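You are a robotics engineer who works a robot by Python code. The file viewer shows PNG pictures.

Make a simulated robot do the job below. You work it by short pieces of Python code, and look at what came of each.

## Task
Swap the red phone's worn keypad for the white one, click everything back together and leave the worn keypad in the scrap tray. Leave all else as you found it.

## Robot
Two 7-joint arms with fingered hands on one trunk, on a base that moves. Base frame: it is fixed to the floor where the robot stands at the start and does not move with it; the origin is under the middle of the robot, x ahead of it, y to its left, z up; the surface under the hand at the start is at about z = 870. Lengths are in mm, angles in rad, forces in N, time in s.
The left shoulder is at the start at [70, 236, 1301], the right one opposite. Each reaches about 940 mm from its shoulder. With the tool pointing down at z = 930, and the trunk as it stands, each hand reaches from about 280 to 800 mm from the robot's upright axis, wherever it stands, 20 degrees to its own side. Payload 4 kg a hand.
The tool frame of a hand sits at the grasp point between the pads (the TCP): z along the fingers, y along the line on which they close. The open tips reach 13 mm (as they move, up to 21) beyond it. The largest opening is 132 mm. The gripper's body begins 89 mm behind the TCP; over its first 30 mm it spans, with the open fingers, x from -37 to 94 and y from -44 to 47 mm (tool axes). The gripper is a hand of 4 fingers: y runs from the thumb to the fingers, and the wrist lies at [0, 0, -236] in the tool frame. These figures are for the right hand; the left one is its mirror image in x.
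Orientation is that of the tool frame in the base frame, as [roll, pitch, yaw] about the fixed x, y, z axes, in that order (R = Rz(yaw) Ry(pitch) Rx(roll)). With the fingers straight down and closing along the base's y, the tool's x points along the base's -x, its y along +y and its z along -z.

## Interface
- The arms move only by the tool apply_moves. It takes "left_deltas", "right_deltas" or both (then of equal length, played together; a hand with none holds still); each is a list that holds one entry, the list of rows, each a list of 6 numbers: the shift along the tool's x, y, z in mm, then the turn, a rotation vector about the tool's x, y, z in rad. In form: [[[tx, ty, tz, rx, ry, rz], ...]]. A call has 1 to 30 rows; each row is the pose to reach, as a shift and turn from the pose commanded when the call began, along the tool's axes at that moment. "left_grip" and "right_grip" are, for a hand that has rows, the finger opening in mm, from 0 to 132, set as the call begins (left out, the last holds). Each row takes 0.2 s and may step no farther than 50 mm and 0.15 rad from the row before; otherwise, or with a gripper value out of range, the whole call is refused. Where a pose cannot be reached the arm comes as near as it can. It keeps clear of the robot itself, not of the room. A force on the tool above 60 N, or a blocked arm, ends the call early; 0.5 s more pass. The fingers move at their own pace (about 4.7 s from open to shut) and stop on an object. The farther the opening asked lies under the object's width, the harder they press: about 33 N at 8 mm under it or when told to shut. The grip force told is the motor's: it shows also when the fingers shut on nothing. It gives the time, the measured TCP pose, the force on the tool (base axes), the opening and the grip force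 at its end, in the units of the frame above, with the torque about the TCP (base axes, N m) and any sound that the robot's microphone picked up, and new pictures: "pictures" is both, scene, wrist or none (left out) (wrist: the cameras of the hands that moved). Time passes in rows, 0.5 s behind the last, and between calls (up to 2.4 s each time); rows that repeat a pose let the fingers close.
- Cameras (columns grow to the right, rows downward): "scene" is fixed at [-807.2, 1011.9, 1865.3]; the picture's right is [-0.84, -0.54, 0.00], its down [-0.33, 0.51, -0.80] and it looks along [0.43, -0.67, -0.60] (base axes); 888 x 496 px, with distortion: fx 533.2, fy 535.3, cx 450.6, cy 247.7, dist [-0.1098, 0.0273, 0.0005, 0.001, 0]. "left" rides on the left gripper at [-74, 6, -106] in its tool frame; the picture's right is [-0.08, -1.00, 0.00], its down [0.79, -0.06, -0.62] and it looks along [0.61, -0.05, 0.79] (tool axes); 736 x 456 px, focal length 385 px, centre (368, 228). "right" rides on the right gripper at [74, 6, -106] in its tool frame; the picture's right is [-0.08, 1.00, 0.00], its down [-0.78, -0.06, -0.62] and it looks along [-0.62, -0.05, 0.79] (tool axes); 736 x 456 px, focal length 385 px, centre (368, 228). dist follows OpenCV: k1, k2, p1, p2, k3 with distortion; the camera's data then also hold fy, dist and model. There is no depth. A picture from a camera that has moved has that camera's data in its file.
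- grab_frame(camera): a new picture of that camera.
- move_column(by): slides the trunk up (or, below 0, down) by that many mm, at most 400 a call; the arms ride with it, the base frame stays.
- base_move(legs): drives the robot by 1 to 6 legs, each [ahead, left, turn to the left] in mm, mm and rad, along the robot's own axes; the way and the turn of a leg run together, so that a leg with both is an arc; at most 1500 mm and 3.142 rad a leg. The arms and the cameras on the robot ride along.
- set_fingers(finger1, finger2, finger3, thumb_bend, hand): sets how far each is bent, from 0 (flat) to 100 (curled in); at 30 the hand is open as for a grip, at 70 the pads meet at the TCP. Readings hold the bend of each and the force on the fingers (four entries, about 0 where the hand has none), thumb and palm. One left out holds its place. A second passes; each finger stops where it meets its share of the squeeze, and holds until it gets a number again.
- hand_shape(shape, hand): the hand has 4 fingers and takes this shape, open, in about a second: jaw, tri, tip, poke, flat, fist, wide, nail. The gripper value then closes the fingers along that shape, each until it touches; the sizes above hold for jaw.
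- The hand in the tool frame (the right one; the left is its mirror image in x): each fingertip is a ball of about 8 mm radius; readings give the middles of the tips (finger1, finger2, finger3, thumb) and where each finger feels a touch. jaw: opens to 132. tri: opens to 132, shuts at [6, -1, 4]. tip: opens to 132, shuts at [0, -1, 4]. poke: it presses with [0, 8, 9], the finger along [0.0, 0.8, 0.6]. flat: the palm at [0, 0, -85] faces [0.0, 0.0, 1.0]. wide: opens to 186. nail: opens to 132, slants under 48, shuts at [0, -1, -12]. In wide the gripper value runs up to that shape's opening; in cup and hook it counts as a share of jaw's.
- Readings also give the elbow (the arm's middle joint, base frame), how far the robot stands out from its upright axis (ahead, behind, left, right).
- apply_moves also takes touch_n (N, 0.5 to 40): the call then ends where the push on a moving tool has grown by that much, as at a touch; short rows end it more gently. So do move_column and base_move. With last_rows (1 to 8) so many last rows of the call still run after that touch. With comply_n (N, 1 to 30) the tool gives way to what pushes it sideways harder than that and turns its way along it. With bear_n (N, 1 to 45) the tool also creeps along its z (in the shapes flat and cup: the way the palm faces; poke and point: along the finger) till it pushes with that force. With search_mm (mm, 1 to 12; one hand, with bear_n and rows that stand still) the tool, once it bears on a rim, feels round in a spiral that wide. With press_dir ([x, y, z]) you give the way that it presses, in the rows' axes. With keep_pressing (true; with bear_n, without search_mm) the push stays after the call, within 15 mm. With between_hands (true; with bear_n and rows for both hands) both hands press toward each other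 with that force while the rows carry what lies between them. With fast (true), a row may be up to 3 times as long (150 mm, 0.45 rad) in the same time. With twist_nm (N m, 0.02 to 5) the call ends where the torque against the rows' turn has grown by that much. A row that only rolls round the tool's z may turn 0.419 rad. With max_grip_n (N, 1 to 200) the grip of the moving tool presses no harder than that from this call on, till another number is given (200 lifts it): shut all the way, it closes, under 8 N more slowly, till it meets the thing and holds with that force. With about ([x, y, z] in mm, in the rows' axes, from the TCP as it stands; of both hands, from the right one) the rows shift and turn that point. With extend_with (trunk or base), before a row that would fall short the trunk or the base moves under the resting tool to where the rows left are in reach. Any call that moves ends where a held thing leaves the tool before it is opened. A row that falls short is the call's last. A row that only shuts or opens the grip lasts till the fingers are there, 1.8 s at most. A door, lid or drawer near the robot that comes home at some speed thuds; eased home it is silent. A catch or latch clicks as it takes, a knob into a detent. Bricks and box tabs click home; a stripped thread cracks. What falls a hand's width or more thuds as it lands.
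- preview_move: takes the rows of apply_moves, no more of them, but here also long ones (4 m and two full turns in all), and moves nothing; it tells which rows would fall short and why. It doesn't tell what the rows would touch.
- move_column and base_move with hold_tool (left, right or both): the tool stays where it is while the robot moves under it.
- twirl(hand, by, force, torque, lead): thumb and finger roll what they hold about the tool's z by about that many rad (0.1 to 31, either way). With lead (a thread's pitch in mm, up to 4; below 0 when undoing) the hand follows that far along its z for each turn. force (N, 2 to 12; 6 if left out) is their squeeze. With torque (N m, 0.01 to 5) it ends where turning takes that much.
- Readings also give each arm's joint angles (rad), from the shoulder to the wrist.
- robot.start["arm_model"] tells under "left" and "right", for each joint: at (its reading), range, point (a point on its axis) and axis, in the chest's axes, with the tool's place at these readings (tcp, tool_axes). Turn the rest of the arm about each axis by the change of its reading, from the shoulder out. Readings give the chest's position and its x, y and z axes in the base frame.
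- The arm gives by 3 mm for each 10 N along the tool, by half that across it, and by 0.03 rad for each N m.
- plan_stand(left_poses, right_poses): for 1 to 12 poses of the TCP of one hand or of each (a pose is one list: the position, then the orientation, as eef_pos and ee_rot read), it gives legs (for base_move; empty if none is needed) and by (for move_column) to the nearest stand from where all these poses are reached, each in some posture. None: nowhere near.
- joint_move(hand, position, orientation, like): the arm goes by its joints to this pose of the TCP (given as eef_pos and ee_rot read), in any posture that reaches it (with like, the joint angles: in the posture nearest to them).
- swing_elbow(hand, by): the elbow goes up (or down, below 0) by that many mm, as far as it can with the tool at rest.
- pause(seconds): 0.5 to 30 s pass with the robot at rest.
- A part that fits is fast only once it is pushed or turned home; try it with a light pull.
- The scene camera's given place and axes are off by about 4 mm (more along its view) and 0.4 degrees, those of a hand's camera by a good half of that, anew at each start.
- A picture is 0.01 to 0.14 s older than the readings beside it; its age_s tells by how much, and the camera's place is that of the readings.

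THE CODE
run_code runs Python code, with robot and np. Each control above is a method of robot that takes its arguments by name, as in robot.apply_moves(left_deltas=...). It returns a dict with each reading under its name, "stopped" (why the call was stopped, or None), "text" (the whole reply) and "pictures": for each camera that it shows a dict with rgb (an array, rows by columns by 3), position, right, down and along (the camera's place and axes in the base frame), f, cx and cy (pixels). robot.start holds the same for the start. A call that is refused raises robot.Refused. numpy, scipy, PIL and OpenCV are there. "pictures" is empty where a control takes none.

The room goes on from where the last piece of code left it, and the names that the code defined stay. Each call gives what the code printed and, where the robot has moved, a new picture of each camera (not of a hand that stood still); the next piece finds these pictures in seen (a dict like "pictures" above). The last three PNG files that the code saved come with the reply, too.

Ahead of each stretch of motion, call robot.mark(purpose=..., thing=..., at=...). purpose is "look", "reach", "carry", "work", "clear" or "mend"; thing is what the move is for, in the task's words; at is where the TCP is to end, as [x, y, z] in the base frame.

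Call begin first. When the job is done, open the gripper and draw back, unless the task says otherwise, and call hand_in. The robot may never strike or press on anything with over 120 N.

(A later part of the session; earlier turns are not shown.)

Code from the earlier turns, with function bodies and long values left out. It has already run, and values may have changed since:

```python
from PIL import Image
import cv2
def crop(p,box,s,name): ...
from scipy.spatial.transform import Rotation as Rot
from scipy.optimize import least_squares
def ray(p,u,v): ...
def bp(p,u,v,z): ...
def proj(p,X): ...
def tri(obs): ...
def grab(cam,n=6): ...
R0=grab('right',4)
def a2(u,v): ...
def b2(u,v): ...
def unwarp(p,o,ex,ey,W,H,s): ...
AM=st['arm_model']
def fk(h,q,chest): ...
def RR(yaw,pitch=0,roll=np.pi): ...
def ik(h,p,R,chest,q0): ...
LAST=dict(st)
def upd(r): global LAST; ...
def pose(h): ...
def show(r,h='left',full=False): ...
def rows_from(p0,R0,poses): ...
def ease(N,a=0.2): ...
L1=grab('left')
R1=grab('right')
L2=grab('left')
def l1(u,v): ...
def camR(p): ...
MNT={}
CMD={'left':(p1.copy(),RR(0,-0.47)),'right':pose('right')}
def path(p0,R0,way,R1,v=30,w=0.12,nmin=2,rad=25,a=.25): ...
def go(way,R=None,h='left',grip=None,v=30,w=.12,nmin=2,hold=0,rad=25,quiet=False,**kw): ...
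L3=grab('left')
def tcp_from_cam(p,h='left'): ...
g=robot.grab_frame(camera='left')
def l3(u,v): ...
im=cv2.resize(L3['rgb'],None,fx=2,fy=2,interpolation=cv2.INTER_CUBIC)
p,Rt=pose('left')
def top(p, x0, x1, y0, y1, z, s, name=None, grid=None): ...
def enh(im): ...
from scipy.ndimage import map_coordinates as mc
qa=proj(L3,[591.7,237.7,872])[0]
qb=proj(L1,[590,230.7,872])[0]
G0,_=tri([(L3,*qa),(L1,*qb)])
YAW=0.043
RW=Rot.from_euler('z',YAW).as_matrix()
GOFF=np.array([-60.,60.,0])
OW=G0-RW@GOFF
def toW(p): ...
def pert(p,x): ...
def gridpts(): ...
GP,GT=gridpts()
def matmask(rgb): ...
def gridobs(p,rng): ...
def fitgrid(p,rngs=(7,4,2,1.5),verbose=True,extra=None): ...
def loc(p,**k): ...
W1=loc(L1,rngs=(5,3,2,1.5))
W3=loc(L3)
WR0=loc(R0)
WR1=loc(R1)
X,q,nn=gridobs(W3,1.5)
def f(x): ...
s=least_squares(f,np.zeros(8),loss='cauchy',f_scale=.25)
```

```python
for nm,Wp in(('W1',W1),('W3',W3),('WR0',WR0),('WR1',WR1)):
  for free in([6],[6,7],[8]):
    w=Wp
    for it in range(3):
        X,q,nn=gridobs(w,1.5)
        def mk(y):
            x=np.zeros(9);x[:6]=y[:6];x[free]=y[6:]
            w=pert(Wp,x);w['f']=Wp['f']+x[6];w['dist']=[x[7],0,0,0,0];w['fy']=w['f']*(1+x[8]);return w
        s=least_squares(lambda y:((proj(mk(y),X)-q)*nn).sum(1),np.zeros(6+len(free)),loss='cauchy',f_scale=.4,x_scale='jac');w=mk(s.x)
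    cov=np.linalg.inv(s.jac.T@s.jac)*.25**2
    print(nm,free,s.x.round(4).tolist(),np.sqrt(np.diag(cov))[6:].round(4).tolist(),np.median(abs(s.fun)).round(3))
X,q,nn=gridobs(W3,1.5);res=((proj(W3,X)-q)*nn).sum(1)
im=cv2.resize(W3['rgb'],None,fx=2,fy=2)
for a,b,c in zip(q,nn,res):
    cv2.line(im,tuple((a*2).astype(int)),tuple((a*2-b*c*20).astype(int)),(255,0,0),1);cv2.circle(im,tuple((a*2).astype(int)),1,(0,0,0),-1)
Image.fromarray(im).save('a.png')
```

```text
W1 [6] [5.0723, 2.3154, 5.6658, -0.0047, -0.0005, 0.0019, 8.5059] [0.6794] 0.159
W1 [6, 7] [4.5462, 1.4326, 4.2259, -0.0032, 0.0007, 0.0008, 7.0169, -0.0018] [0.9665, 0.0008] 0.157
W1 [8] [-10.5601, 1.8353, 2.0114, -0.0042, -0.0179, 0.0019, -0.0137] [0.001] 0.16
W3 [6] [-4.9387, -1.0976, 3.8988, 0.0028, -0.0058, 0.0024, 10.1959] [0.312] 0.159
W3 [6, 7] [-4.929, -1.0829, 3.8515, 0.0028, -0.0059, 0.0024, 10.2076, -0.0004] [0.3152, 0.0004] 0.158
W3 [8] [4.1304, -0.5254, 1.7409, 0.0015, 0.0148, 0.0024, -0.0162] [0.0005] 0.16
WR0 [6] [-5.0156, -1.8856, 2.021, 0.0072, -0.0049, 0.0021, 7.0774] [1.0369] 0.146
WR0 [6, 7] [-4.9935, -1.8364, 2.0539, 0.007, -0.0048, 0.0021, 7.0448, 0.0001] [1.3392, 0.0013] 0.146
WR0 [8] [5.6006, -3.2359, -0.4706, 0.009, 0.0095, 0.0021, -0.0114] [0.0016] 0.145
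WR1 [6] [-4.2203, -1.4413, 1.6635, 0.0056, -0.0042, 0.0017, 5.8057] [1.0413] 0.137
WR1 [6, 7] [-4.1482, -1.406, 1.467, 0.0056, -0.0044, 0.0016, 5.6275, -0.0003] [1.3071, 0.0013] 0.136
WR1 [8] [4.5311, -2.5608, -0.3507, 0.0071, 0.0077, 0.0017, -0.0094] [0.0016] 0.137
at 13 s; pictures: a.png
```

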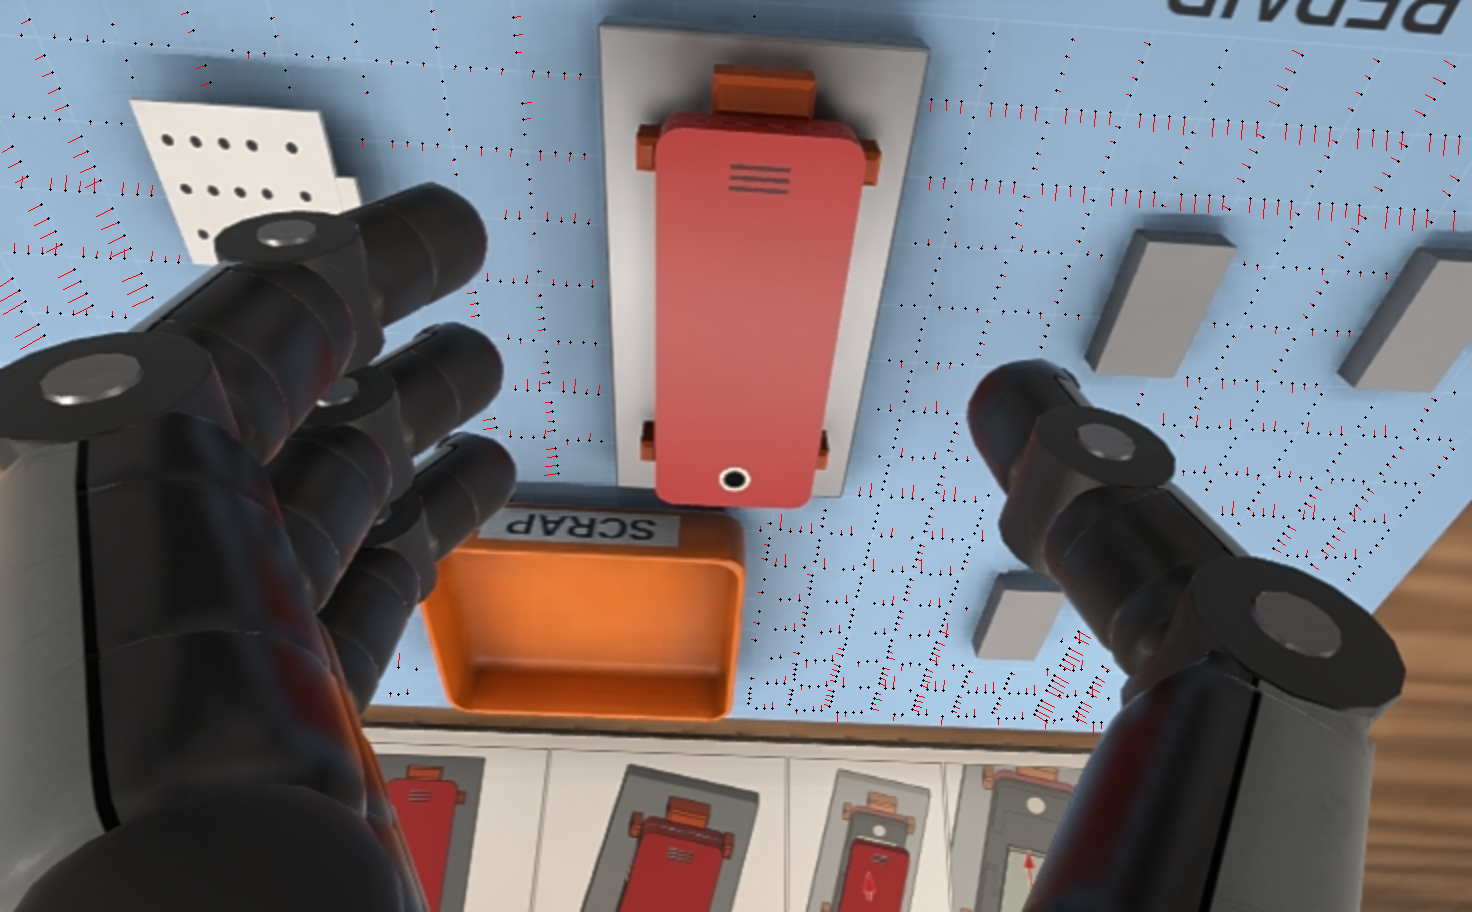

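```python
IX=np.arange(-1,15);IY=np.arange(-16,11)
GX=GOFF[0]+20.*IX;GY=GOFF[1]+20.*IY
def gridpts():
    Pp=[];T=[]
    for x in GX:
        for y in GY:
            for d in(4,8,12,16):
                Pp.append([x+d,y,0]);T.append([1,0,0]);Pp.append([x,y+d,0]);T.append([0,1,0])
    return np.array(Pp,float),np.array(T,float)
VIEWS={'1':['left',L1,W1],'3':['left',L3,W3],'R0':['right',R0,WR0],'R1':['right',R1,WR1]}
ME={'left':np.zeros(6),'right':np.zeros(6)}
def bundle(keys=None):
    global GX,GY,GP,GT,OW,RW,YAW
    keys=keys or list(VIEWS);obs=[]
    for k in keys:
        X,q,nn=gridobs(VIEWS[k][2],1.5)
        ix=abs(X[:,0:1]-GX).argmin(1);iy=abs(X[:,1:2]-GY).argmin(1)
        obs.append((X,q,nn,ix,iy))
    nx,ny=len(GX),len(GY);nv=len(keys)
    def un(x): return x[:nx],x[nx:nx+ny],x[nx+ny:nx+ny+4],{'left':x[nx+ny+4:nx+ny+10],'right':x[nx+ny+10:nx+ny+16]},x[nx+ny+16:].reshape(nv,6)
    def f(x):
        dx,dy,w,me,pv=un(x);out=[]
        Rw=Rot.from_euler('z',YAW+w[3]).as_matrix();Ow=OW+w[:3]
        for k,(X,q,nn,ix,iy),v in zip(keys,obs,pv):
            h,B,Wp=VIEWS[k];p=pert(Wp,v);Y=X.copy();Y[:,0]+=dx[ix];Y[:,1]+=dy[iy]
            r=((proj(p,Y)-q)*nn).sum(1)/.25;out.append(np.sign(r)*np.sqrt(np.log1p(r*r)))
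            Rb=Rot.from_matrix(camR(B)).as_matrix()
            out.append((Rb.T@(Rw@p['position']+Ow-B['position'])-me[h][:3])/.8)
            out.append((Rot.from_matrix(Rb.T@Rw@camR(p)).as_rotvec()-me[h][3:])/.0015)
        for h in me: out+= [me[h][:3]/2,me[h][3:]/.004]
        for G,d,I,g0 in((GX,dx,IX,GOFF[0]),(GY,dy,IY,GOFF[1])):
            c=np.polyfit(I,G+d,1);out+=[(G+d-np.polyval(c,I))/.15,[(c[1]-g0)*100]]
        return np.concatenate(out)
    s=least_squares(f,np.zeros(nx+ny+16+6*nv),x_scale='jac',max_nfev=25)
    dx,dy,w,me,pv=un(s.x);GX=GX+dx;GY=GY+dy;GP,GT=gridpts();OW=OW+w[:3];YAW+=w[3];RW=Rot.from_euler('z',YAW).as_matrix()
    for k,v in zip(keys,pv): VIEWS[k][2]=pert(VIEWS[k][2],v)
    ME.update(me)
    print('OW',OW,round(YAW,4),'sp',np.polyfit(IX,GX,1)[0].round(3),np.polyfit(IY,GY,1)[0].round(3),{h:(m[:3],m[3:]*1e3) for h,m in me.items()},np.median(abs(s.fun))*.25)
bundle();bundle()
print(np.diff(GX),np.diff(GY))
W1=VIEWS['1'][2];W3=VIEWS['3'][2];WR0=VIEWS['R0'][2];WR1=VIEWS['R1'][2]
for n_,a,b in [('plate far left',(400,65),(860,1116)),('plate far right',(866,82),(355,1093)),('plate near left',(133,856),(1057,113)),('lens',(642,283),(618,1078)),('grille',(425,800),(674,404))]:
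    print(n_,tri([(W1,*l1(*a)),(W3,*l3(*b))]))
print('pfr R0-L3',tri([(W3,*l3(355,1093)),(WR0,536+978/6-.5,558/6-.5)]))
```

```text
OW [655.32 178.35 879.07] 0.0457 sp 19.747 19.936 {'left': (array([-0.11,  0.39,  2.48]), array([-2.4 ,  0.14, -1.2 ])), 'right': (array([-0.82,  0.64, -1.68]), array([-0.89, -2.36, -0.46]))} 0.09385411929370262
OW [655.39 178.35 879.08] 0.0456 sp 19.743 19.937 {'left': (array([-0.14,  0.47,  2.5 ]), array([-2.19,  0.18, -1.13])), 'right': (array([-0.79,  0.64, -1.63]), array([-0.89, -2.45, -0.42]))} 0.09279165411596557
[19.51 19.96 19.49 19.92 19.94 19.57 19.94 19.48 19.9  19.6  19.88 19.6  19.93 19.48 19.83] [19.71 19.81 20.18 19.87 19.86 19.77 20.48 19.64 19.75 20.19 19.92 19.88 19.94 20.01 19.84 19.9  20.07 19.83 19.93 19.8  20.27 19.76 19.87 20.12 19.97 19.69]
plate far left (array([68.05, 41.87, 11.92]), [0.31, 0.31])
plate far right (array([ 68.18, -36.73,  11.91]), [0.06, 0.06])
plate near left (array([-73.77,  41.65,  12.  ]), [0.18, 0.18])
lens (array([41.73,  2.42, 36.86]), [0.06, 0.06])
grille (array([-48.94,   2.52,  36.75]), [0.05, 0.05])
pfr R0-L3 (array([ 67.39, -36.64,  12.86]), [0.01, 0.01])
at 13 s; pictures: none, as the robot has not moved
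```

```python
def side(p,axis,c,a0,a1,z0,z1,s,name=None,grid=5):
    if axis=='y': im=unwarp(p,np.array([a0,c,z1],float),np.array([1.,0,0]),np.array([0,0,-1.]),a1-a0,z1-z0,s).copy()
    else: im=unwarp(p,np.array([c,a0,z1],float),np.array([0,1.,0]),np.array([0,0,-1.]),a1-a0,z1-z0,s).copy()
    for z in np.arange(np.ceil(z0/grid)*grid,z1,grid):
        v=int(round((z1-z)*s));cv2.line(im,(0,v),(12,v),(255,255,0),1);cv2.putText(im,str(int(z)),(14,v+4),0,.4,(255,255,0),1)
    for y in np.arange(np.ceil(a0/10)*10,a1,10):
        u=int(round((y-a0)*s));cv2.line(im,(u,0),(u,12),(255,255,0),1);cv2.putText(im,str(int(y)),(u-10,24),0,.4,(255,255,0),1)
    if name: Image.fromarray(im).save(name)
    return im
def gam(im,g=.6): return (255*(im/255.)**g).astype(np.uint8)
def save(im,n): Image.fromarray(im).save(n)
save(np.hstack([top(W3,-70,65,-32,37,36.8,8,grid=10),top(W1,-70,65,-32,37,36.8,8,grid=10)]),'a.png')
save(gam(np.vstack([side(W1,'y',27,-70,65,5,45,10),side(W3,'x',-58.5,-65,70,5,45,10)])),'b.png')
def c1_(u,v): return 380+u/8-.5,40+v/8-.5
def c3_(u,v): return u/2-.5,v/2-.5
for a,b in[((770,196),(1174,377)),((955,202),(1097,374)),((711,512),(1150,243)),((885,516),(1237,247)),((330,182),(1355,389)),((298,498),(1440,260))]:
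    print(tri([(W1,*c1_(*a)),(W3,*c3_(*b))]))
for a,b in[((1146,779),(131,100)),((915,772),(319,111))]: print('kp',tri([(W1,*l1(*a)),(W3,*c3_(*b))]))
top(W3,-70,220,-170,260,12,3.4,'c.png',grid=20);
```

```text
(array([ 13.55, 139.97,   9.38]), [0.11, 0.11])
(array([ 13.72, 114.97,   9.89]), [0.08, 0.08])
(array([-29.1 , 129.96,  -6.53]), [8.14, 8.14])
(array([-30.05, 123.72,  25.27]), [7.47, 7.47])
(array([ 13.78, 199.45,   9.76]), [0.13, 0.13])
(array([-29.66, 199.12,   9.46]), [0.18, 0.18])
kp (array([ -50.34, -152.93,   13.34]), [0.32, 0.32])
kp (array([ -50.64, -107.4 ,   12.58]), [0.05, 0.05])
at 13 s; pictures: a.png, b.png, c.png
```

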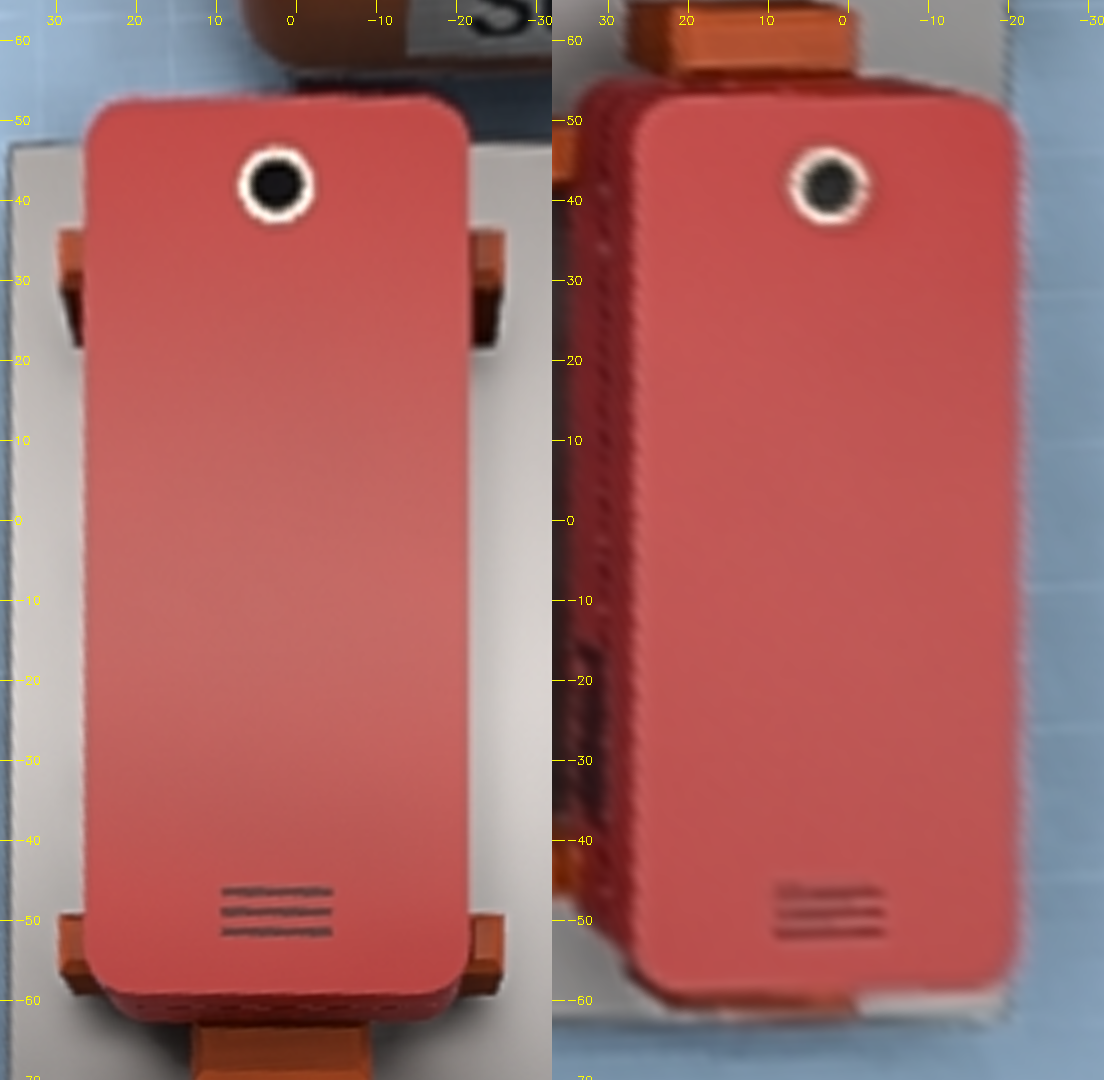

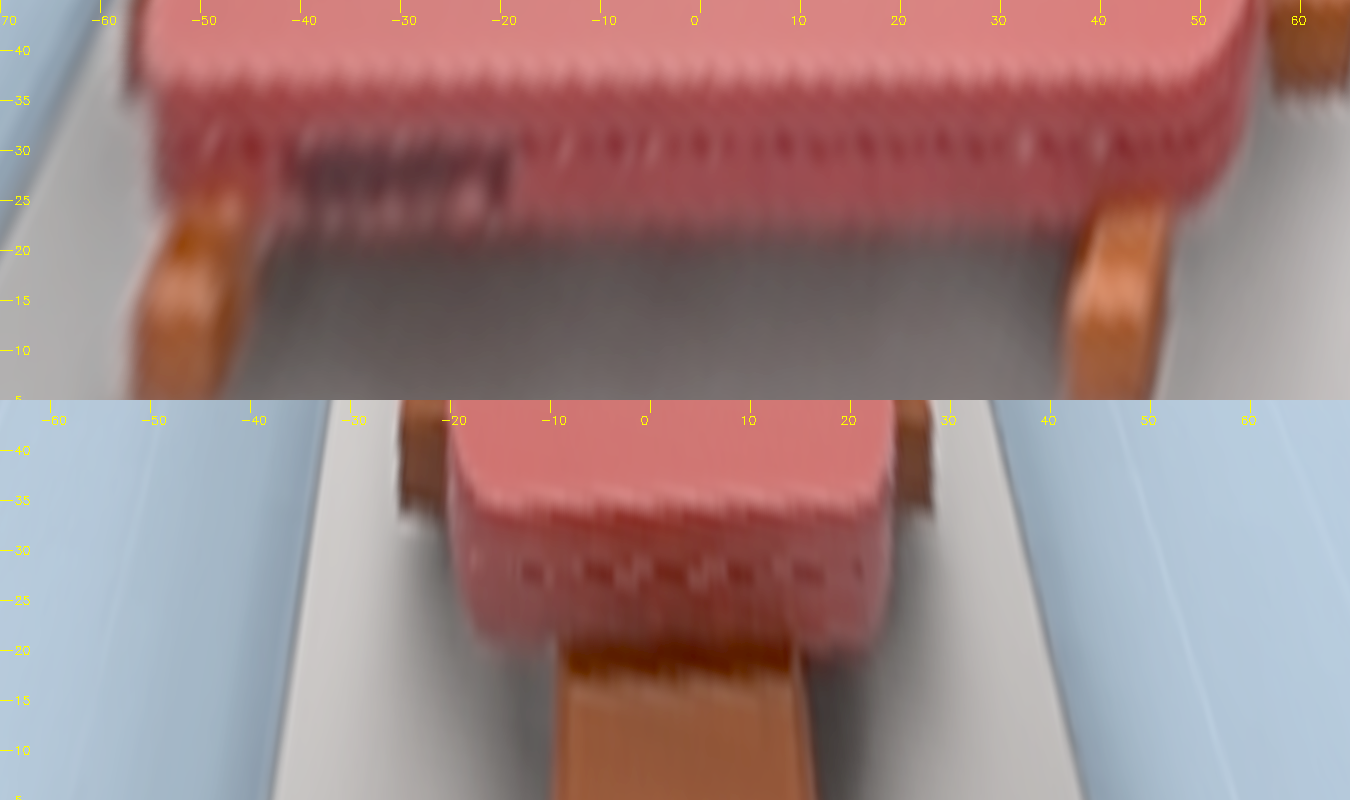

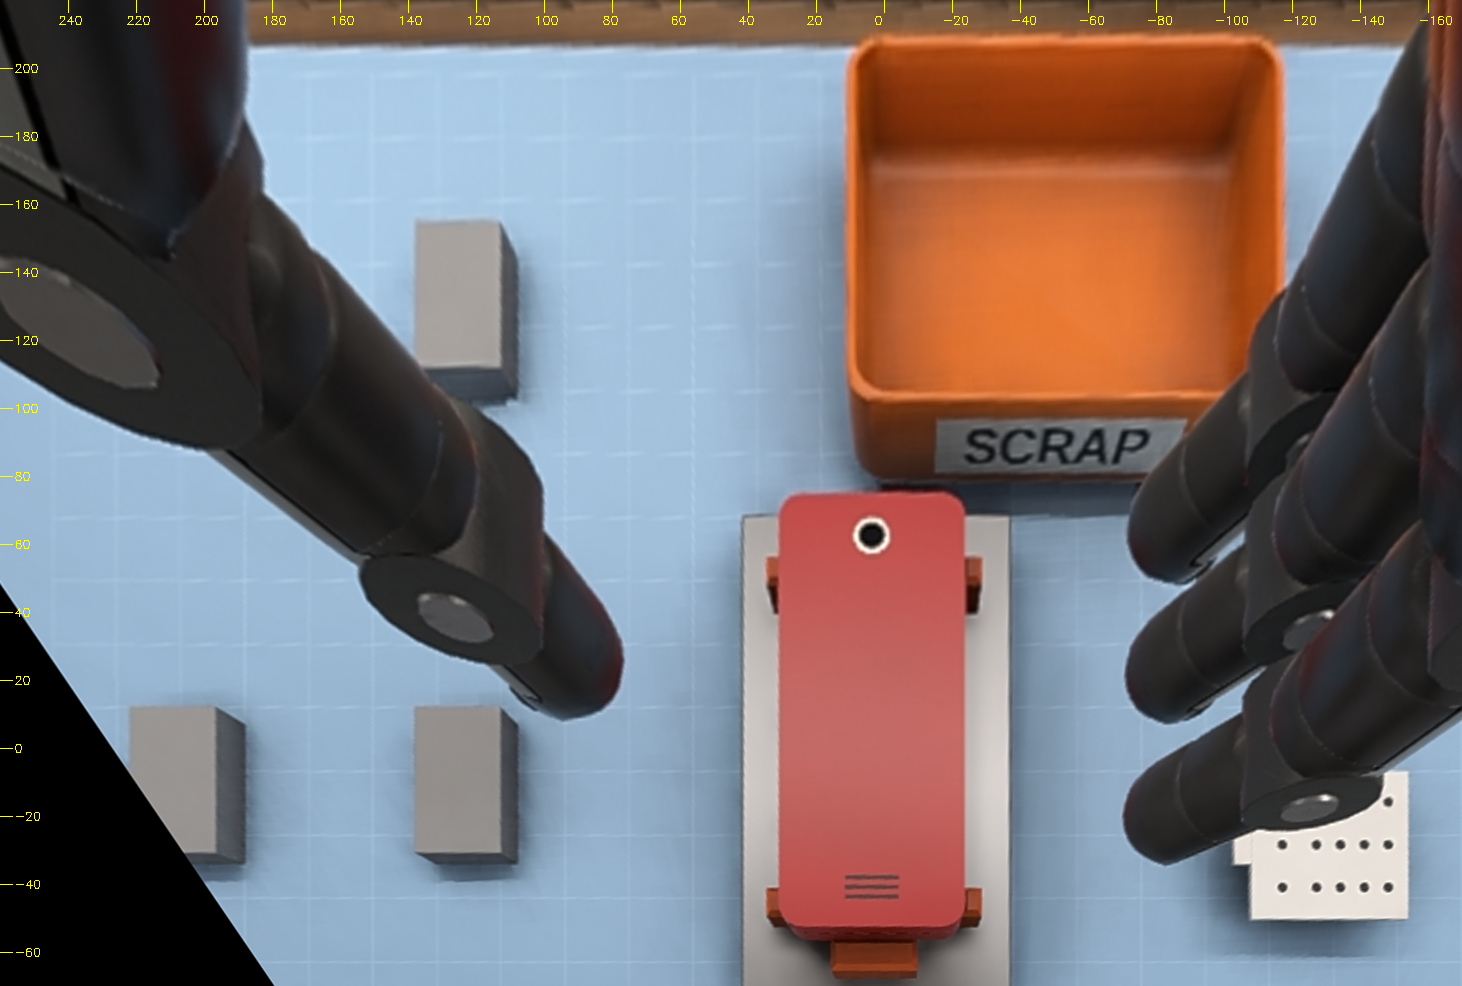

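```python
al=np.array([.6152,-.0481,.7869]);al/=np.linalg.norm(al);rt=np.cross(al,[0,0,1.]);rt/=np.linalg.norm(rt);dw=np.cross(al,rt)
RM0=np.stack([rt,dw,al],1);PM0=np.array([-74,5.8,-106.]);print(RM0.T.round(4).tolist())
def mount(me=None):
    me=ME['left'] if me is None else me
    return PM0+RM0@me[:3],RM0@Rot.from_rotvec(me[3:]).as_matrix()
def toolcam(p,m):
    q=dict(p);q['position']=m[0];q['right'],q['down'],q['along']=m[1].T;q['cx']=367.5;q['cy']=227.5;return q
def ballpts(p,c,r=8):
    d=c-p['position'];L=np.linalg.norm(d);d/=L;a=np.cross(d,[1,0,0.3]);a/=np.linalg.norm(a);b=np.cross(d,a);t=np.linspace(0,2*np.pi,60)
    return c-d*r*r/L+r*np.sqrt(1-r*r/L/L)*(np.cos(t)[:,None]*a+np.sin(t)[:,None]*b)
def draw(p,curves,box=(0,0,736,456),s=2,name=None,g=.6):
    im=np.array(Image.fromarray(gam(p['rgb'],g)).crop(box).resize((int((box[2]-box[0])*s),int((box[3]-box[1])*s)),Image.BICUBIC))
    for pp,X,col in curves:
        q=(proj(pp,X)-box[:2]+.5)*s-.5
        cv2.polylines(im,[np.round(q*16).astype(np.int32)],False,col,1,cv2.LINE_AA,4)
    if name: save(im,name)
    return im
cv=[]
for m,col in((mount(np.zeros(6)),(0,255,0)),(mount(),(255,255,0))):
    tc=toolcam(L3,m)
    for t in [[-23,47,4.8],[0,47,4.8],[23,47,4.8],[0,-49,3.7]]: cv.append((tc,ballpts(tc,np.array(t,float)),col))
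save(np.hstack([draw(L3,cv,(120,80,280,290),5,g=.45),draw(L3,cv,(470,80,600,290),5,g=.45)]),'a.png');print(mount())
```

```text
[[-0.0779, -0.997, 0.0], [0.7845, -0.0613, -0.6171], [0.6152, -0.0481, 0.7869]]
(array([ -72.08,    5.79, -104.32]), array([[-0.08,  0.78,  0.62],
       [-1.  , -0.06, -0.05],
       [ 0.  , -0.62,  0.79]]))
at 13 s; pictures: a.png
```

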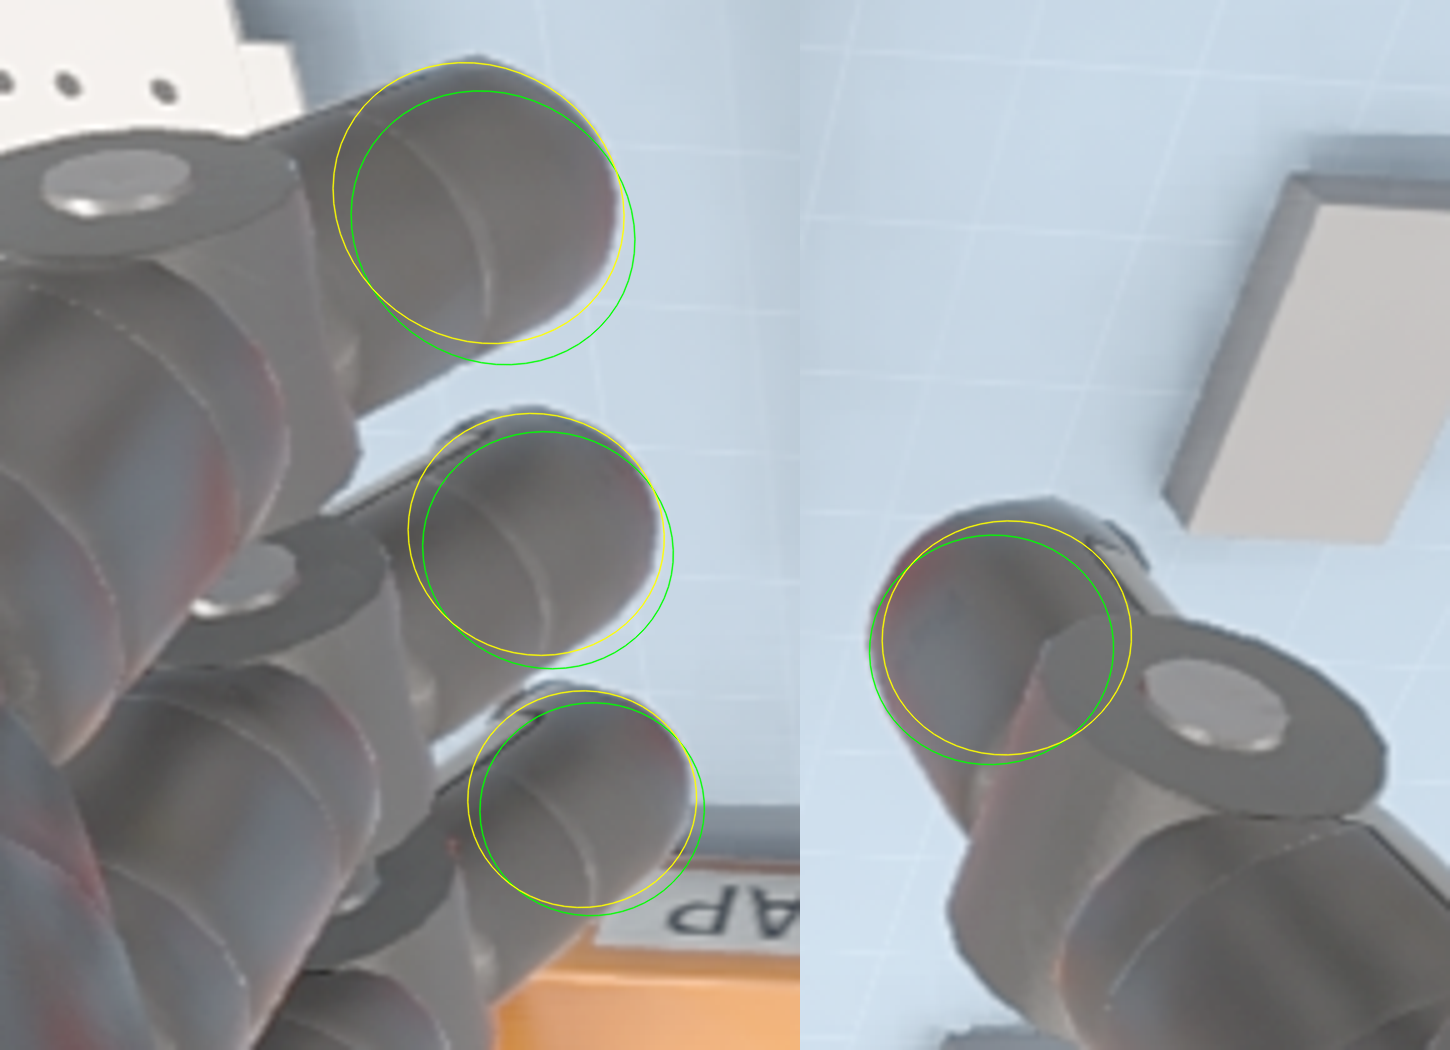

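```python
def W2B(X): return RW@np.array(X,float)+OW
def B2W(X): return RW.T@(np.array(X,float)-OW)
def toolW(w):
    pm,Rm=mount();Rt=camR(w)@Rm.T;return w['position']-Rt@pm,Rt
def ang(Rt): return (Rot.from_matrix(Rt@RR(0).T).as_euler('xyz')*1000).round(1)
def look(key=None,n=5,sync=True,rngs=(5,3,2,1.5),extra=None):
    B=grab('left',n);w=toW(B);w['cx']=367.5;w['cy']=227.5;Rc=camR(w)
    w=pert(w,np.r_[Rc@ME['left'][:3],Rc@ME['left'][3:]]);w0=w
    w=fitgrid(w,rngs,extra=extra);p,Rt=toolW(w)
    print('vision TCP W',p,'ang mrad',ang(Rt),'| cam reading',toolW(w0)[0],'| eef',B2W(pose('left')[0]),ang(RW.T@pose('left')[1]),'| cmd',B2W(CMD['left'][0]),ang(RW.T@CMD['left'][1]))
    if sync: CMD['left']=(W2B(p),RW@Rt)
    if key: VIEWS[key]=['left',B,w]
    w['tips']=LAST['left_fingertips']
    return w
def gw(way,yaw=0,R=None,**k):
    if np.ndim(way)==1: way=[way]
    return go([W2B(x) for x in way],RW@(RR(yaw) if R is None else R),**k)
def mark(pu,th,X): robot.mark(purpose=pu,thing=th,at=[round(float(v),1) for v in W2B(X)])
w=look()
mark('reach',"red phone's back cover",[-3,2,39])
gw([[-3,2,70],[-3,2,39.5]],grip=62,v=18,hold=1)
W4=look('4')
save(gam(np.vstack([side(W4,'x',-59.2,-65,70,5,45,10)])),'b.png')
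```

```text
fit n 965 med 0.087 inl 0.99
vision TCP W [-36.28  -1.97 112.18] ang mrad [ -0.4   0.4 -14.3] | cam reading [-36.41  -2.15 112.13] | eef [-35.03  -2.25 110.82] [  0.6   2.  -12.6] | cmd [-33.37   1.18 110.92] [ -0.    0.  -10.6]
clock=14.1; stopped=None; eef_pos=[642.8, 183.3, 960.3]; ee_rot=[3.139, -0.005, 0.038]; wrist_force=[0.8, -0.7, -0.3]; torque=[0.02, 0.01, -0.03]; grip_width=61.3; grasp_force=0.0; finger forces=[0.1, 0.0, 0.1, 0.1, 0.1, 0.0]; fingertips=[[-22.1, 38.1, 6.0], [-0.4, 38.3, 5.7], [22.3, 38.4, 6.0], [0.5, -41.2, 3.7]]
   extra {'left hand out of reach, approached as far as the arm can': 'row 4 (row 4: joint 1, 2 at its end (1 is at the shoulder); short by 20.0 mm and 0.0 rad)', "left joints allow a turn about the tool's z of": [4.363, -1.571]}
   cmd [652.3  180.21 918.58]
fit n 751 med 0.093 inl 0.99
vision TCP W [-12.31   4.02  81.79] ang mrad [-4.1 -4.3 -7.9] | cam reading [-12.83   4.28  80.35] | eef [-12.35   5.52  81.22] [-2.6 -5.  -7.6] | cmd [-3.   2.  39.5] [ 0.  0. -0.]
at 14 s; pictures: scene, left, b.png
```

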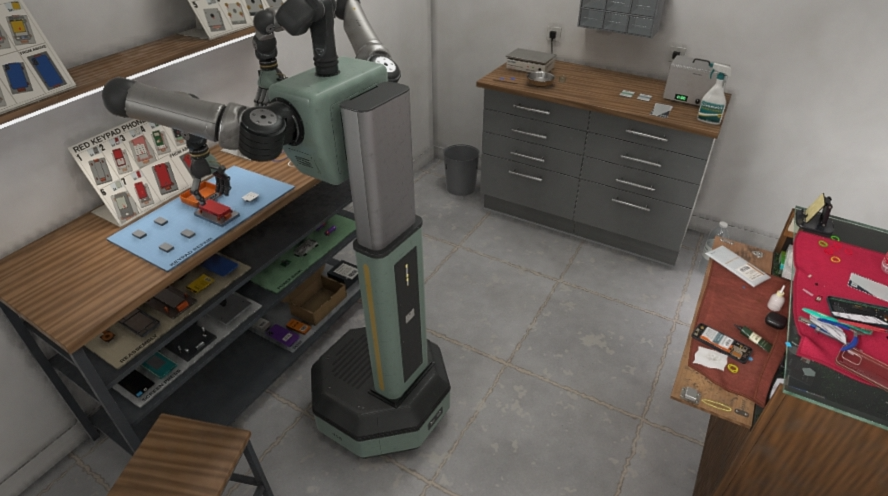

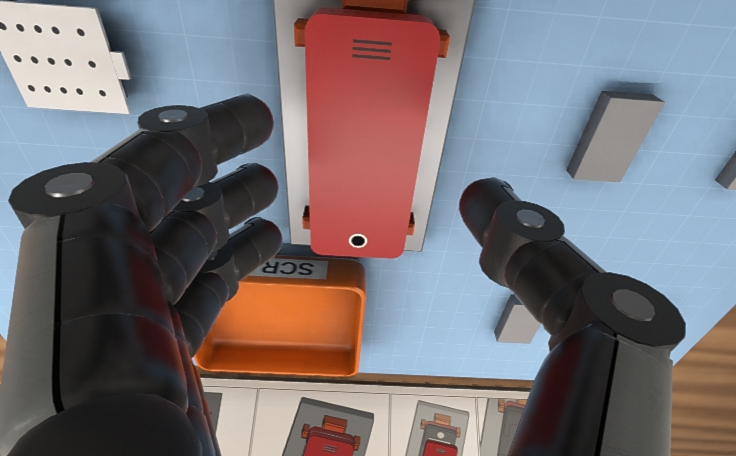

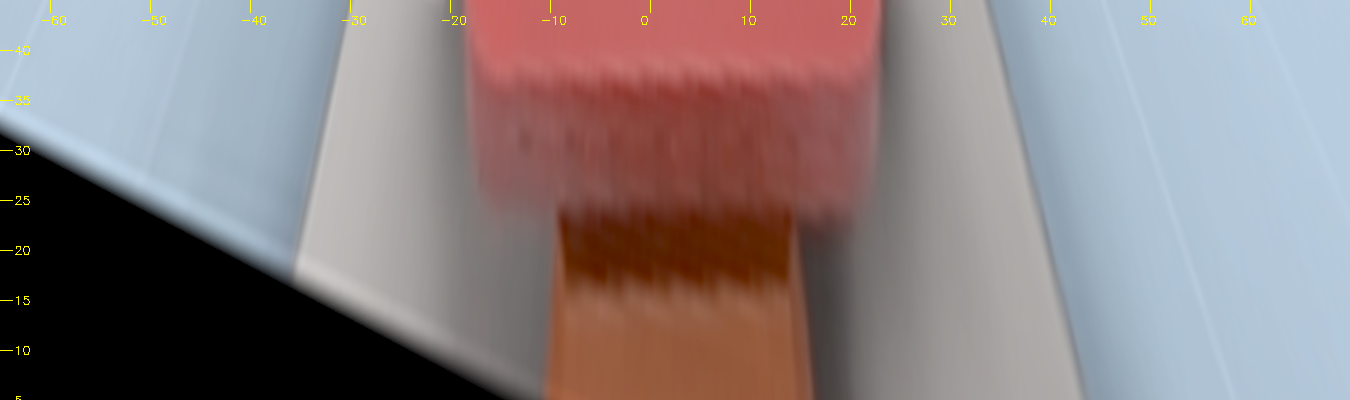

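```python
q0=np.array(LAST['left_joint angles']);print(q0,LAST['chest position'],LAST['left_elbow'])
TG=[([-3,2,30],0),([-31,2,30],0),([-31,2,90],0),([-8,127,15],0),([-8,212,15],0),([135,127,15],0),([135,212,15],0),([135,212,70],0),([140,-52,25],0),([-29,-130,15],np.pi/2),([-29,-130,70],np.pi/2)]
def ikm(p,R,ch,q):
    rg=np.array(AM['left']['range'])
    def f(q):
        P_,Q,_=fk('left',q,ch);m=np.minimum(q-rg[:,0],rg[:,1]-q)
        return np.r_[P_-p,300*Rot.from_matrix(Q@R.T).as_rotvec(),3*np.exp(-m/.12)]
    s=least_squares(f,np.clip(q,rg[:,0]+.02,rg[:,1]-.02),bounds=(rg[:,0],rg[:,1]),max_nfev=150)
    return s.x,np.linalg.norm(s.fun[:6]),np.minimum(s.x-rg[:,0],rg[:,1]-s.x).min()
for z,qq in ((1200,q0),(1150,q0),(1100,q0),(1300,np.array([1.72,.57,-2.07,1.74,-1.14,.06,1.15]))):
    print(z)
    for X,yw in TG:
        q,er,mg=ikm(W2B(X),RW@RR(yw),np.array([167,0,z],float),qq);print('  ',X,round(yw,2),q,round(er,1),round(mg,2))
```

```text
[-1.16  2.55  0.93  2.   -1.07  0.14  1.37] [167.4, -0.4, 1300.5] [518.0, 405.6, 1402.0]
1200
   [-3, 2, 30] 0 [-1.1   2.55  0.99  1.96 -1.14  0.25  1.35] 0.3 0.02
   [-31, 2, 30] 0 [-1.07  2.52  0.98  2.07 -1.13  0.23  1.42] 0.2 0.04
   [-31, 2, 90] 0 [-1.    2.49  1.09  2.07 -1.26  0.35  1.41] 0.1 0.07
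   [-8, 127, 15] 0 [-0.91  2.34  0.66  1.99 -1.03  0.25  1.09] 0.0 0.23
   [-8, 212, 15] 0 [-0.79  2.22  0.47  1.92 -1.02  0.28  0.87] 0.0 0.35
   [135, 127, 15] 0 [-1.15  2.57  0.78  1.38 -1.08  0.44  0.83] 5.4 0.0
   [135, 212, 15] 0 [-1.1   2.52  0.59  1.3  -0.99  0.54  0.69] 0.2 0.04
   [135, 212, 70] 0 [-1.05  2.5   0.71  1.26 -1.19  0.55  0.59] 0.2 0.07
   [140, -52, 25] 0 [-1.15  2.57  1.    1.67 -1.03  0.28  1.15] 80.0 0.0
   [-29, -130, 15] 1.57 [-1.15  2.57  1.09  2.04 -1.03  0.21  3.  ] 77.6 0.0
   [-29, -130, 70] 1.57 [-1.15  2.57  1.25  2.01 -1.2   0.3   3.  ] 67.7 0.0
1150
   [-3, 2, 30] 0 [-1.04  2.52  1.08  1.96 -1.26  0.34  1.33] 0.2 0.04
   [-31, 2, 30] 0 [-1.01  2.49  1.08  2.07 -1.24  0.33  1.41] 0.1 0.07
   [-31, 2, 90] 0 [-0.9   2.49  1.12  2.05 -1.31  0.46  1.38] 0.1 0.07
   [-8, 127, 15] 0 [-0.83  2.31  0.72  2.   -1.14  0.33  1.08] 0.0 0.25
   [-8, 212, 15] 0 [-0.66  2.23  0.46  1.93 -1.1   0.37  0.86] 0.0 0.34
   [135, 127, 15] 0 [-1.12  2.57  0.88  1.33 -1.24  0.47  0.75] 0.5 0.0
   [135, 212, 15] 0 [-1.06  2.5   0.7   1.27 -1.17  0.55  0.6 ] 0.2 0.07
   [135, 212, 70] 0 [-1.    2.51  0.76  1.21 -1.32  0.58  0.51] 0.2 0.06
   [140, -52, 25] 0 [-1.15  2.57  1.13  1.62 -1.18  0.31  1.11] 72.0 0.0
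   [-29, -130, 15] 1.57 [-1.15  2.57  1.24  2.01 -1.18  0.29  3.  ] 68.5 0.0
   [-29, -130, 70] 1.57 [-1.15  2.57  1.4   1.98 -1.34  0.36  3.  ] 62.3 0.0
1100
   [-3, 2, 30] 0 [-0.96  2.52  1.13  1.94 -1.33  0.44  1.31] 0.2 0.04
   [-31, 2, 30] 0 [-0.92  2.49  1.12  2.05 -1.31  0.44  1.39] 0.1 0.07
   [-31, 2, 90] 0 [-0.78  2.52  1.11  2.   -1.34  0.59  1.34] 0.2 0.05
   [-8, 127, 15] 0 [-0.7   2.33  0.71  1.99 -1.19  0.45  1.06] 0.0 0.23
   [-8, 212, 15] 0 [-0.54  2.27  0.43  1.92 -1.15  0.48  0.84] 0.0 0.29
   [135, 127, 15] 0 [-1.08  2.57  0.96  1.28 -1.38  0.48  0.67] 0.6 0.0
   [135, 212, 15] 0 [-1.    2.51  0.76  1.22 -1.31  0.57  0.52] 0.2 0.06
   [135, 212, 70] 0 [-0.92  2.56  0.72  1.15 -1.39  0.67  0.44] 0.5 0.0
   [140, -52, 25] 0 [-1.15  2.57  1.26  1.58 -1.32  0.32  1.06] 69.3 0.0
   [-29, -130, 15] 1.57 [-1.15  2.57  1.38  1.99 -1.33  0.36  3.  ] 62.7 0.0
   [-29, -130, 70] 1.57 [-1.15  2.57  1.53  1.96 -1.47  0.41  3.  ] 61.0 0.0
1300
   [-3, 2, 30] 0 [ 1.8   0.57 -2.16  1.87 -1.07  0.06  1.3 ] 0.0 0.39
   [-31, 2, 30] 0 [ 1.81  0.6  -2.16  1.97 -1.08  0.01  1.36] 0.0 0.39
   [-31, 2, 90] 0 [ 1.98  0.6  -2.19  2.04 -1.09  0.14  1.41] 0.0 0.37
   [-8, 127, 15] 0 [ 1.78  0.89 -2.18  1.87 -1.11  0.    0.98] 0.0 0.36
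   [-8, 212, 15] 0 [ 1.8   1.07 -2.19  1.8  -1.14  0.02  0.74] 0.0 0.33
   [135, 127, 15] 0 [ 1.69  0.58 -2.17  1.23 -1.1   0.27  0.73] 0.0 0.37
   [135, 212, 15] 0 [ 1.68  0.69 -2.18  1.13 -1.11  0.3   0.54] 0.0 0.36
   [135, 212, 70] 0 [ 1.82  0.7  -2.24  1.2  -1.16  0.36  0.56] 0.0 0.3
   [140, -52, 25] 0 [ 1.69  0.21 -2.17  1.14 -1.08  0.34  1.02] 0.0 0.38
   [-29, -130, 15] 1.57 [ 1.45  0.33 -1.72  1.72 -1.41 -0.13  3.  ] 0.5 0.0
   [-29, -130, 70] 1.57 [ 1.54  0.35 -1.66  1.75 -1.47 -0.02  3.  ] 10.3 0.0
at 14 s; pictures: none, as the robot has not moved
```

```python
qa=q0.copy();qb=np.array([1.98,.6,-2.19,2.04,-1.09,.14,1.41]);ch=np.array([167,0,1300.])
for s_ in np.linspace(0,1,7): 
    P_,Q,pts=fk('left',qa+(qb-qa)*s_,ch);print(P_,Q[:,2],pts[3])
mark('mend',"left arm's posture",[-12,6,130])
gw([-12,6,130],v=25)
try:
    r=upd(robot.joint_move(hand='left',position=W2B([-8,2,125]).tolist(),orientation=[np.pi,0,YAW],like=[2.0,.6,-2.15,2.0,-1.12,.17,1.38]));show(r);print(r['left_joint angles'],r['left_elbow'])
    CMD['left']=(W2B([-8,2,125]),RW@RR(0))
except robot.Refused as ex: print('refused',ex)
W5=look('5')
```

```text
[639.11 181.89 964.19] [ 0.01 -0.   -1.  ] [ 516.28  406.25 1406.05]
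[ 651.64  416.54 1036.06] [ 0.13  0.14 -0.98] [ 386.01  501.62 1462.99]
[ 588.31  492.18 1011.59] [ 0.16 -0.02 -0.99] [ 274.7   563.69 1406.58]
[579.19 397.64 943.58] [ 0.17 -0.32 -0.93] [ 261.73  581.59 1296.11]
[598.44 230.53 928.94] [ 0.05 -0.53 -0.85] [ 349.41  554.9  1230.7 ]
[594.09 129.3  942.75] [-0.09 -0.42 -0.9 ] [ 463.92  492.85 1272.29]
[623.51 178.97 966.57] [-0.  0. -1.] [ 514.85  409.05 1405.15]
clock=15.1; stopped=None; eef_pos=[642.6, 184.0, 1011.4]; ee_rot=[3.14, 0.006, 0.049]; wrist_force=[-0.5, -0.3, 0.3]; torque=[0.01, 0.03, 0.02]; grip_width=62.2; grasp_force=0.0; finger forces=[0.1, 0.0, 0.0, 0.0, 0.0, 0.0]; fingertips=[[-22.8, 39.1, 4.5], [-0.1, 39.6, 5.4], [22.9, 38.8, 4.6], [0.5, -41.2, 3.7]]
   extra {"left joints allow a turn about the tool's z of": [4.363, -1.571]}
   cmd [ 643.13  183.79 1009.08]
refused it found no way there; nothing moved
fit n 997 med 0.086 inl 1.0
vision TCP W [-12.28   6.23 132.27] ang mrad [-3.   6.6  2. ] | cam reading [-12.63   6.84 132.27] | eef [-12.52   6.23 132.32] [-1.6  6.   3.4] | cmd [-12.   6. 130.] [0. 0. 0.]
at 15 s; pictures: scene, left
```

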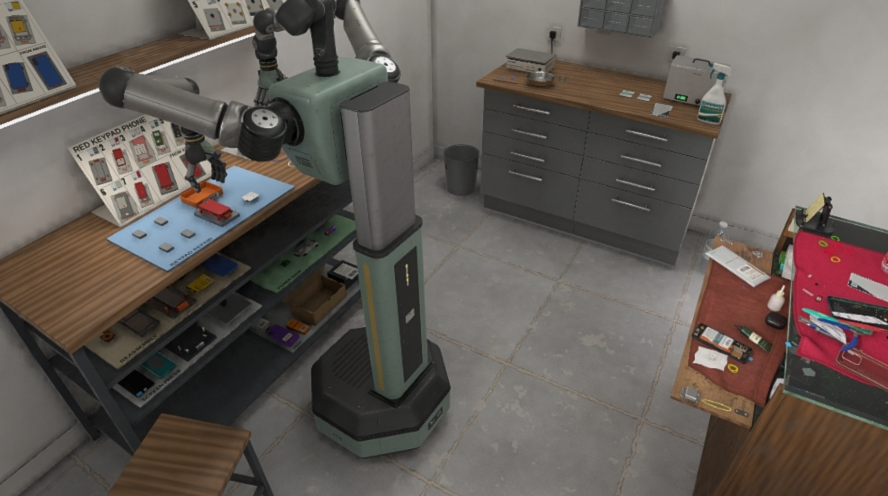

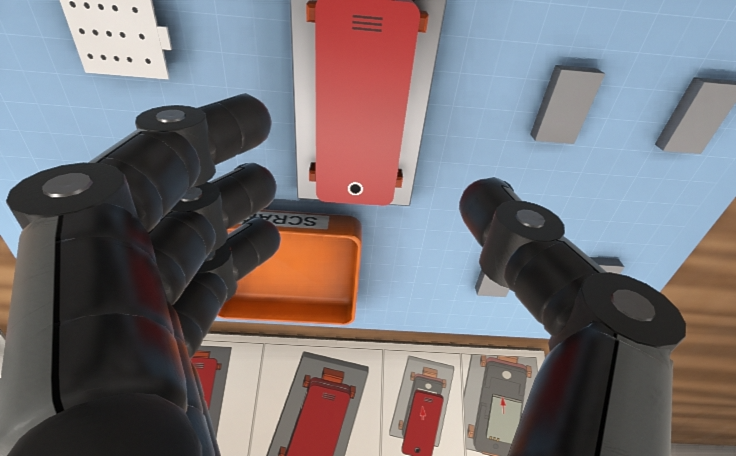

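```python
qa=np.array(LAST['left_joint angles']);pa=fk('left',qa,ch)[0];print(qa,pa)
for X in ([620,300,1020],[620,350,1020],[620,400,1020],[580,350,1020],[580,400,1020],[560,450,1020],[600,350,980],[600,400,980],[600,400,1100],[600,480,1000]):
    qb_,er,mg=ikm(np.array(X,float),RW@RR(0),ch,qb)
    Ps=np.array([fk('left',qa+(qb_-qa)*s_,ch)[0] for s_ in np.linspace(0,1,30)])
    d=np.array(X)-pa;t=np.clip((Ps-pa)@d/(d@d),0,1);dev=np.linalg.norm(Ps-pa-t[:,None]*d,axis=1)
    print(X,qb_,round(er,1),'dev',dev.max().round(),'lowest',Ps[Ps[:,2].argmin()],'max',Ps.max(0))
```

```text
[-1.05  2.53  0.96  2.02 -1.12  0.26  1.39] [ 638.42  184.75 1014.63]
[620, 300, 1020] [ 2.2   0.92 -2.3   2.07 -1.22  0.23  1.11] 0.0 dev 209.0 lowest [588.73 308.46 975.67] max [ 659.51  499.07 1094.27]
[620, 350, 1020] [ 2.23  1.02 -2.34  2.02 -1.27  0.22  0.95] 0.0 dev 186.0 lowest [585.5  340.76 971.5 ] max [ 661.31  519.99 1102.66]
[620, 400, 1020] [ 2.27  1.12 -2.38  1.95 -1.32  0.21  0.78] 0.0 dev 167.0 lowest [584.94 377.9  968.43] max [ 663.95  544.43 1111.96]
[580, 350, 1020] [ 2.3   1.11 -2.37  2.17 -1.3   0.18  1.  ] 0.0 dev 181.0 lowest [560.88 344.79 981.37] max [ 658.22  517.54 1106.55]
[580, 400, 1020] [ 2.36  1.22 -2.42  2.09 -1.37  0.17  0.82] 0.1 dev 165.0 lowest [557.52 385.93 979.1 ] max [ 660.89  545.49 1118.32]
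[560, 450, 1020] [ 2.51  1.36 -2.54  2.05 -1.47  0.14  0.65] 0.6 dev 160.0 lowest [541.45 432.35 981.81] max [ 663.55  579.38 1138.12]
[600, 350, 980] [ 2.12  1.08 -2.31  2.07 -1.25  0.11  0.96] 0.0 dev 200.0 lowest [576.04 328.89 948.69] max [ 660.58  526.31 1097.1 ]
[600, 400, 980] [ 2.16  1.18 -2.34  2.   -1.29  0.11  0.79] 0.0 dev 184.0 lowest [571.37 384.66 947.35] max [ 663.42  551.15 1107.54]
[600, 400, 1100] [ 2.58  1.09 -2.49  2.01 -1.42  0.37  0.79] 0.1 dev 138.0 lowest [ 638.42  184.75 1014.63] max [ 661.22  529.51 1126.32]
[600, 480, 1000] [ 2.3   1.29 -2.43  1.84 -1.39  0.14  0.52] 0.1 dev 158.0 lowest [565.92 461.58 958.67] max [ 669.04  592.24 1130.2 ]
at 15 s; pictures: none, as the robot has not moved
```

```python
X=np.array([600,365,1035.]);qb_,er,mg=ikm(X,RW@RR(0),ch,qb)
robot.mark(purpose='mend',thing="left arm's posture",at=X.tolist())
try:
    r=upd(robot.joint_move(hand='left',position=X.tolist(),orientation=[np.pi,0,YAW],like=qb_.tolist()));show(r);print(r['left_joint angles'],r['left_elbow'])
    CMD['left']=(X,RW@RR(0))
except robot.Refused as ex: print('refused',ex)
W6=look('6')
bundle()
```

```text
clock=22.9; stopped=None; eef_pos=[600.6, 365.7, 1035.5]; ee_rot=[3.136, 0.0, 0.047]; wrist_force=[0.4, -0.6, 0.3]; torque=[0.02, 0.02, -0.03]; grip_width=62.2; grasp_force=0.1; finger forces=[0.1, 0.1, 0.1, 0.1, 0.0, 0.1]; fingertips=[[-22.8, 39.1, 4.5], [-0.1, 39.6, 5.4], [22.9, 38.8, 4.6], [0.5, -41.2, 3.7]]
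[2.293, 1.129, -2.306, 2.094, -1.368, 0.216, 0.927] [376.9, 538.6, 1398.2]
fit n 855 med 0.117 inl 1.0
vision TCP W [-46.46 188.27 156.37] ang mrad [-5.7  0.5  1. ] | cam reading [-46.35 188.83 155.67] | eef [-46.19 189.66 156.42] [-5.6  0.   1.4] | cmd [-46.82 188.99 155.92] [0. 0. 0.]
OW [655.18 178.4  878.42] 0.0454 sp 19.776 19.967 {'left': (array([-0.35,  0.46,  2.3 ]), array([-2.34, -0.59, -1.43])), 'right': (array([-1.43,  0.36, -1.66]), array([-0.94, -2.24, -0.12]))} 0.09118708697746171
at 23 s; pictures: scene, left
```

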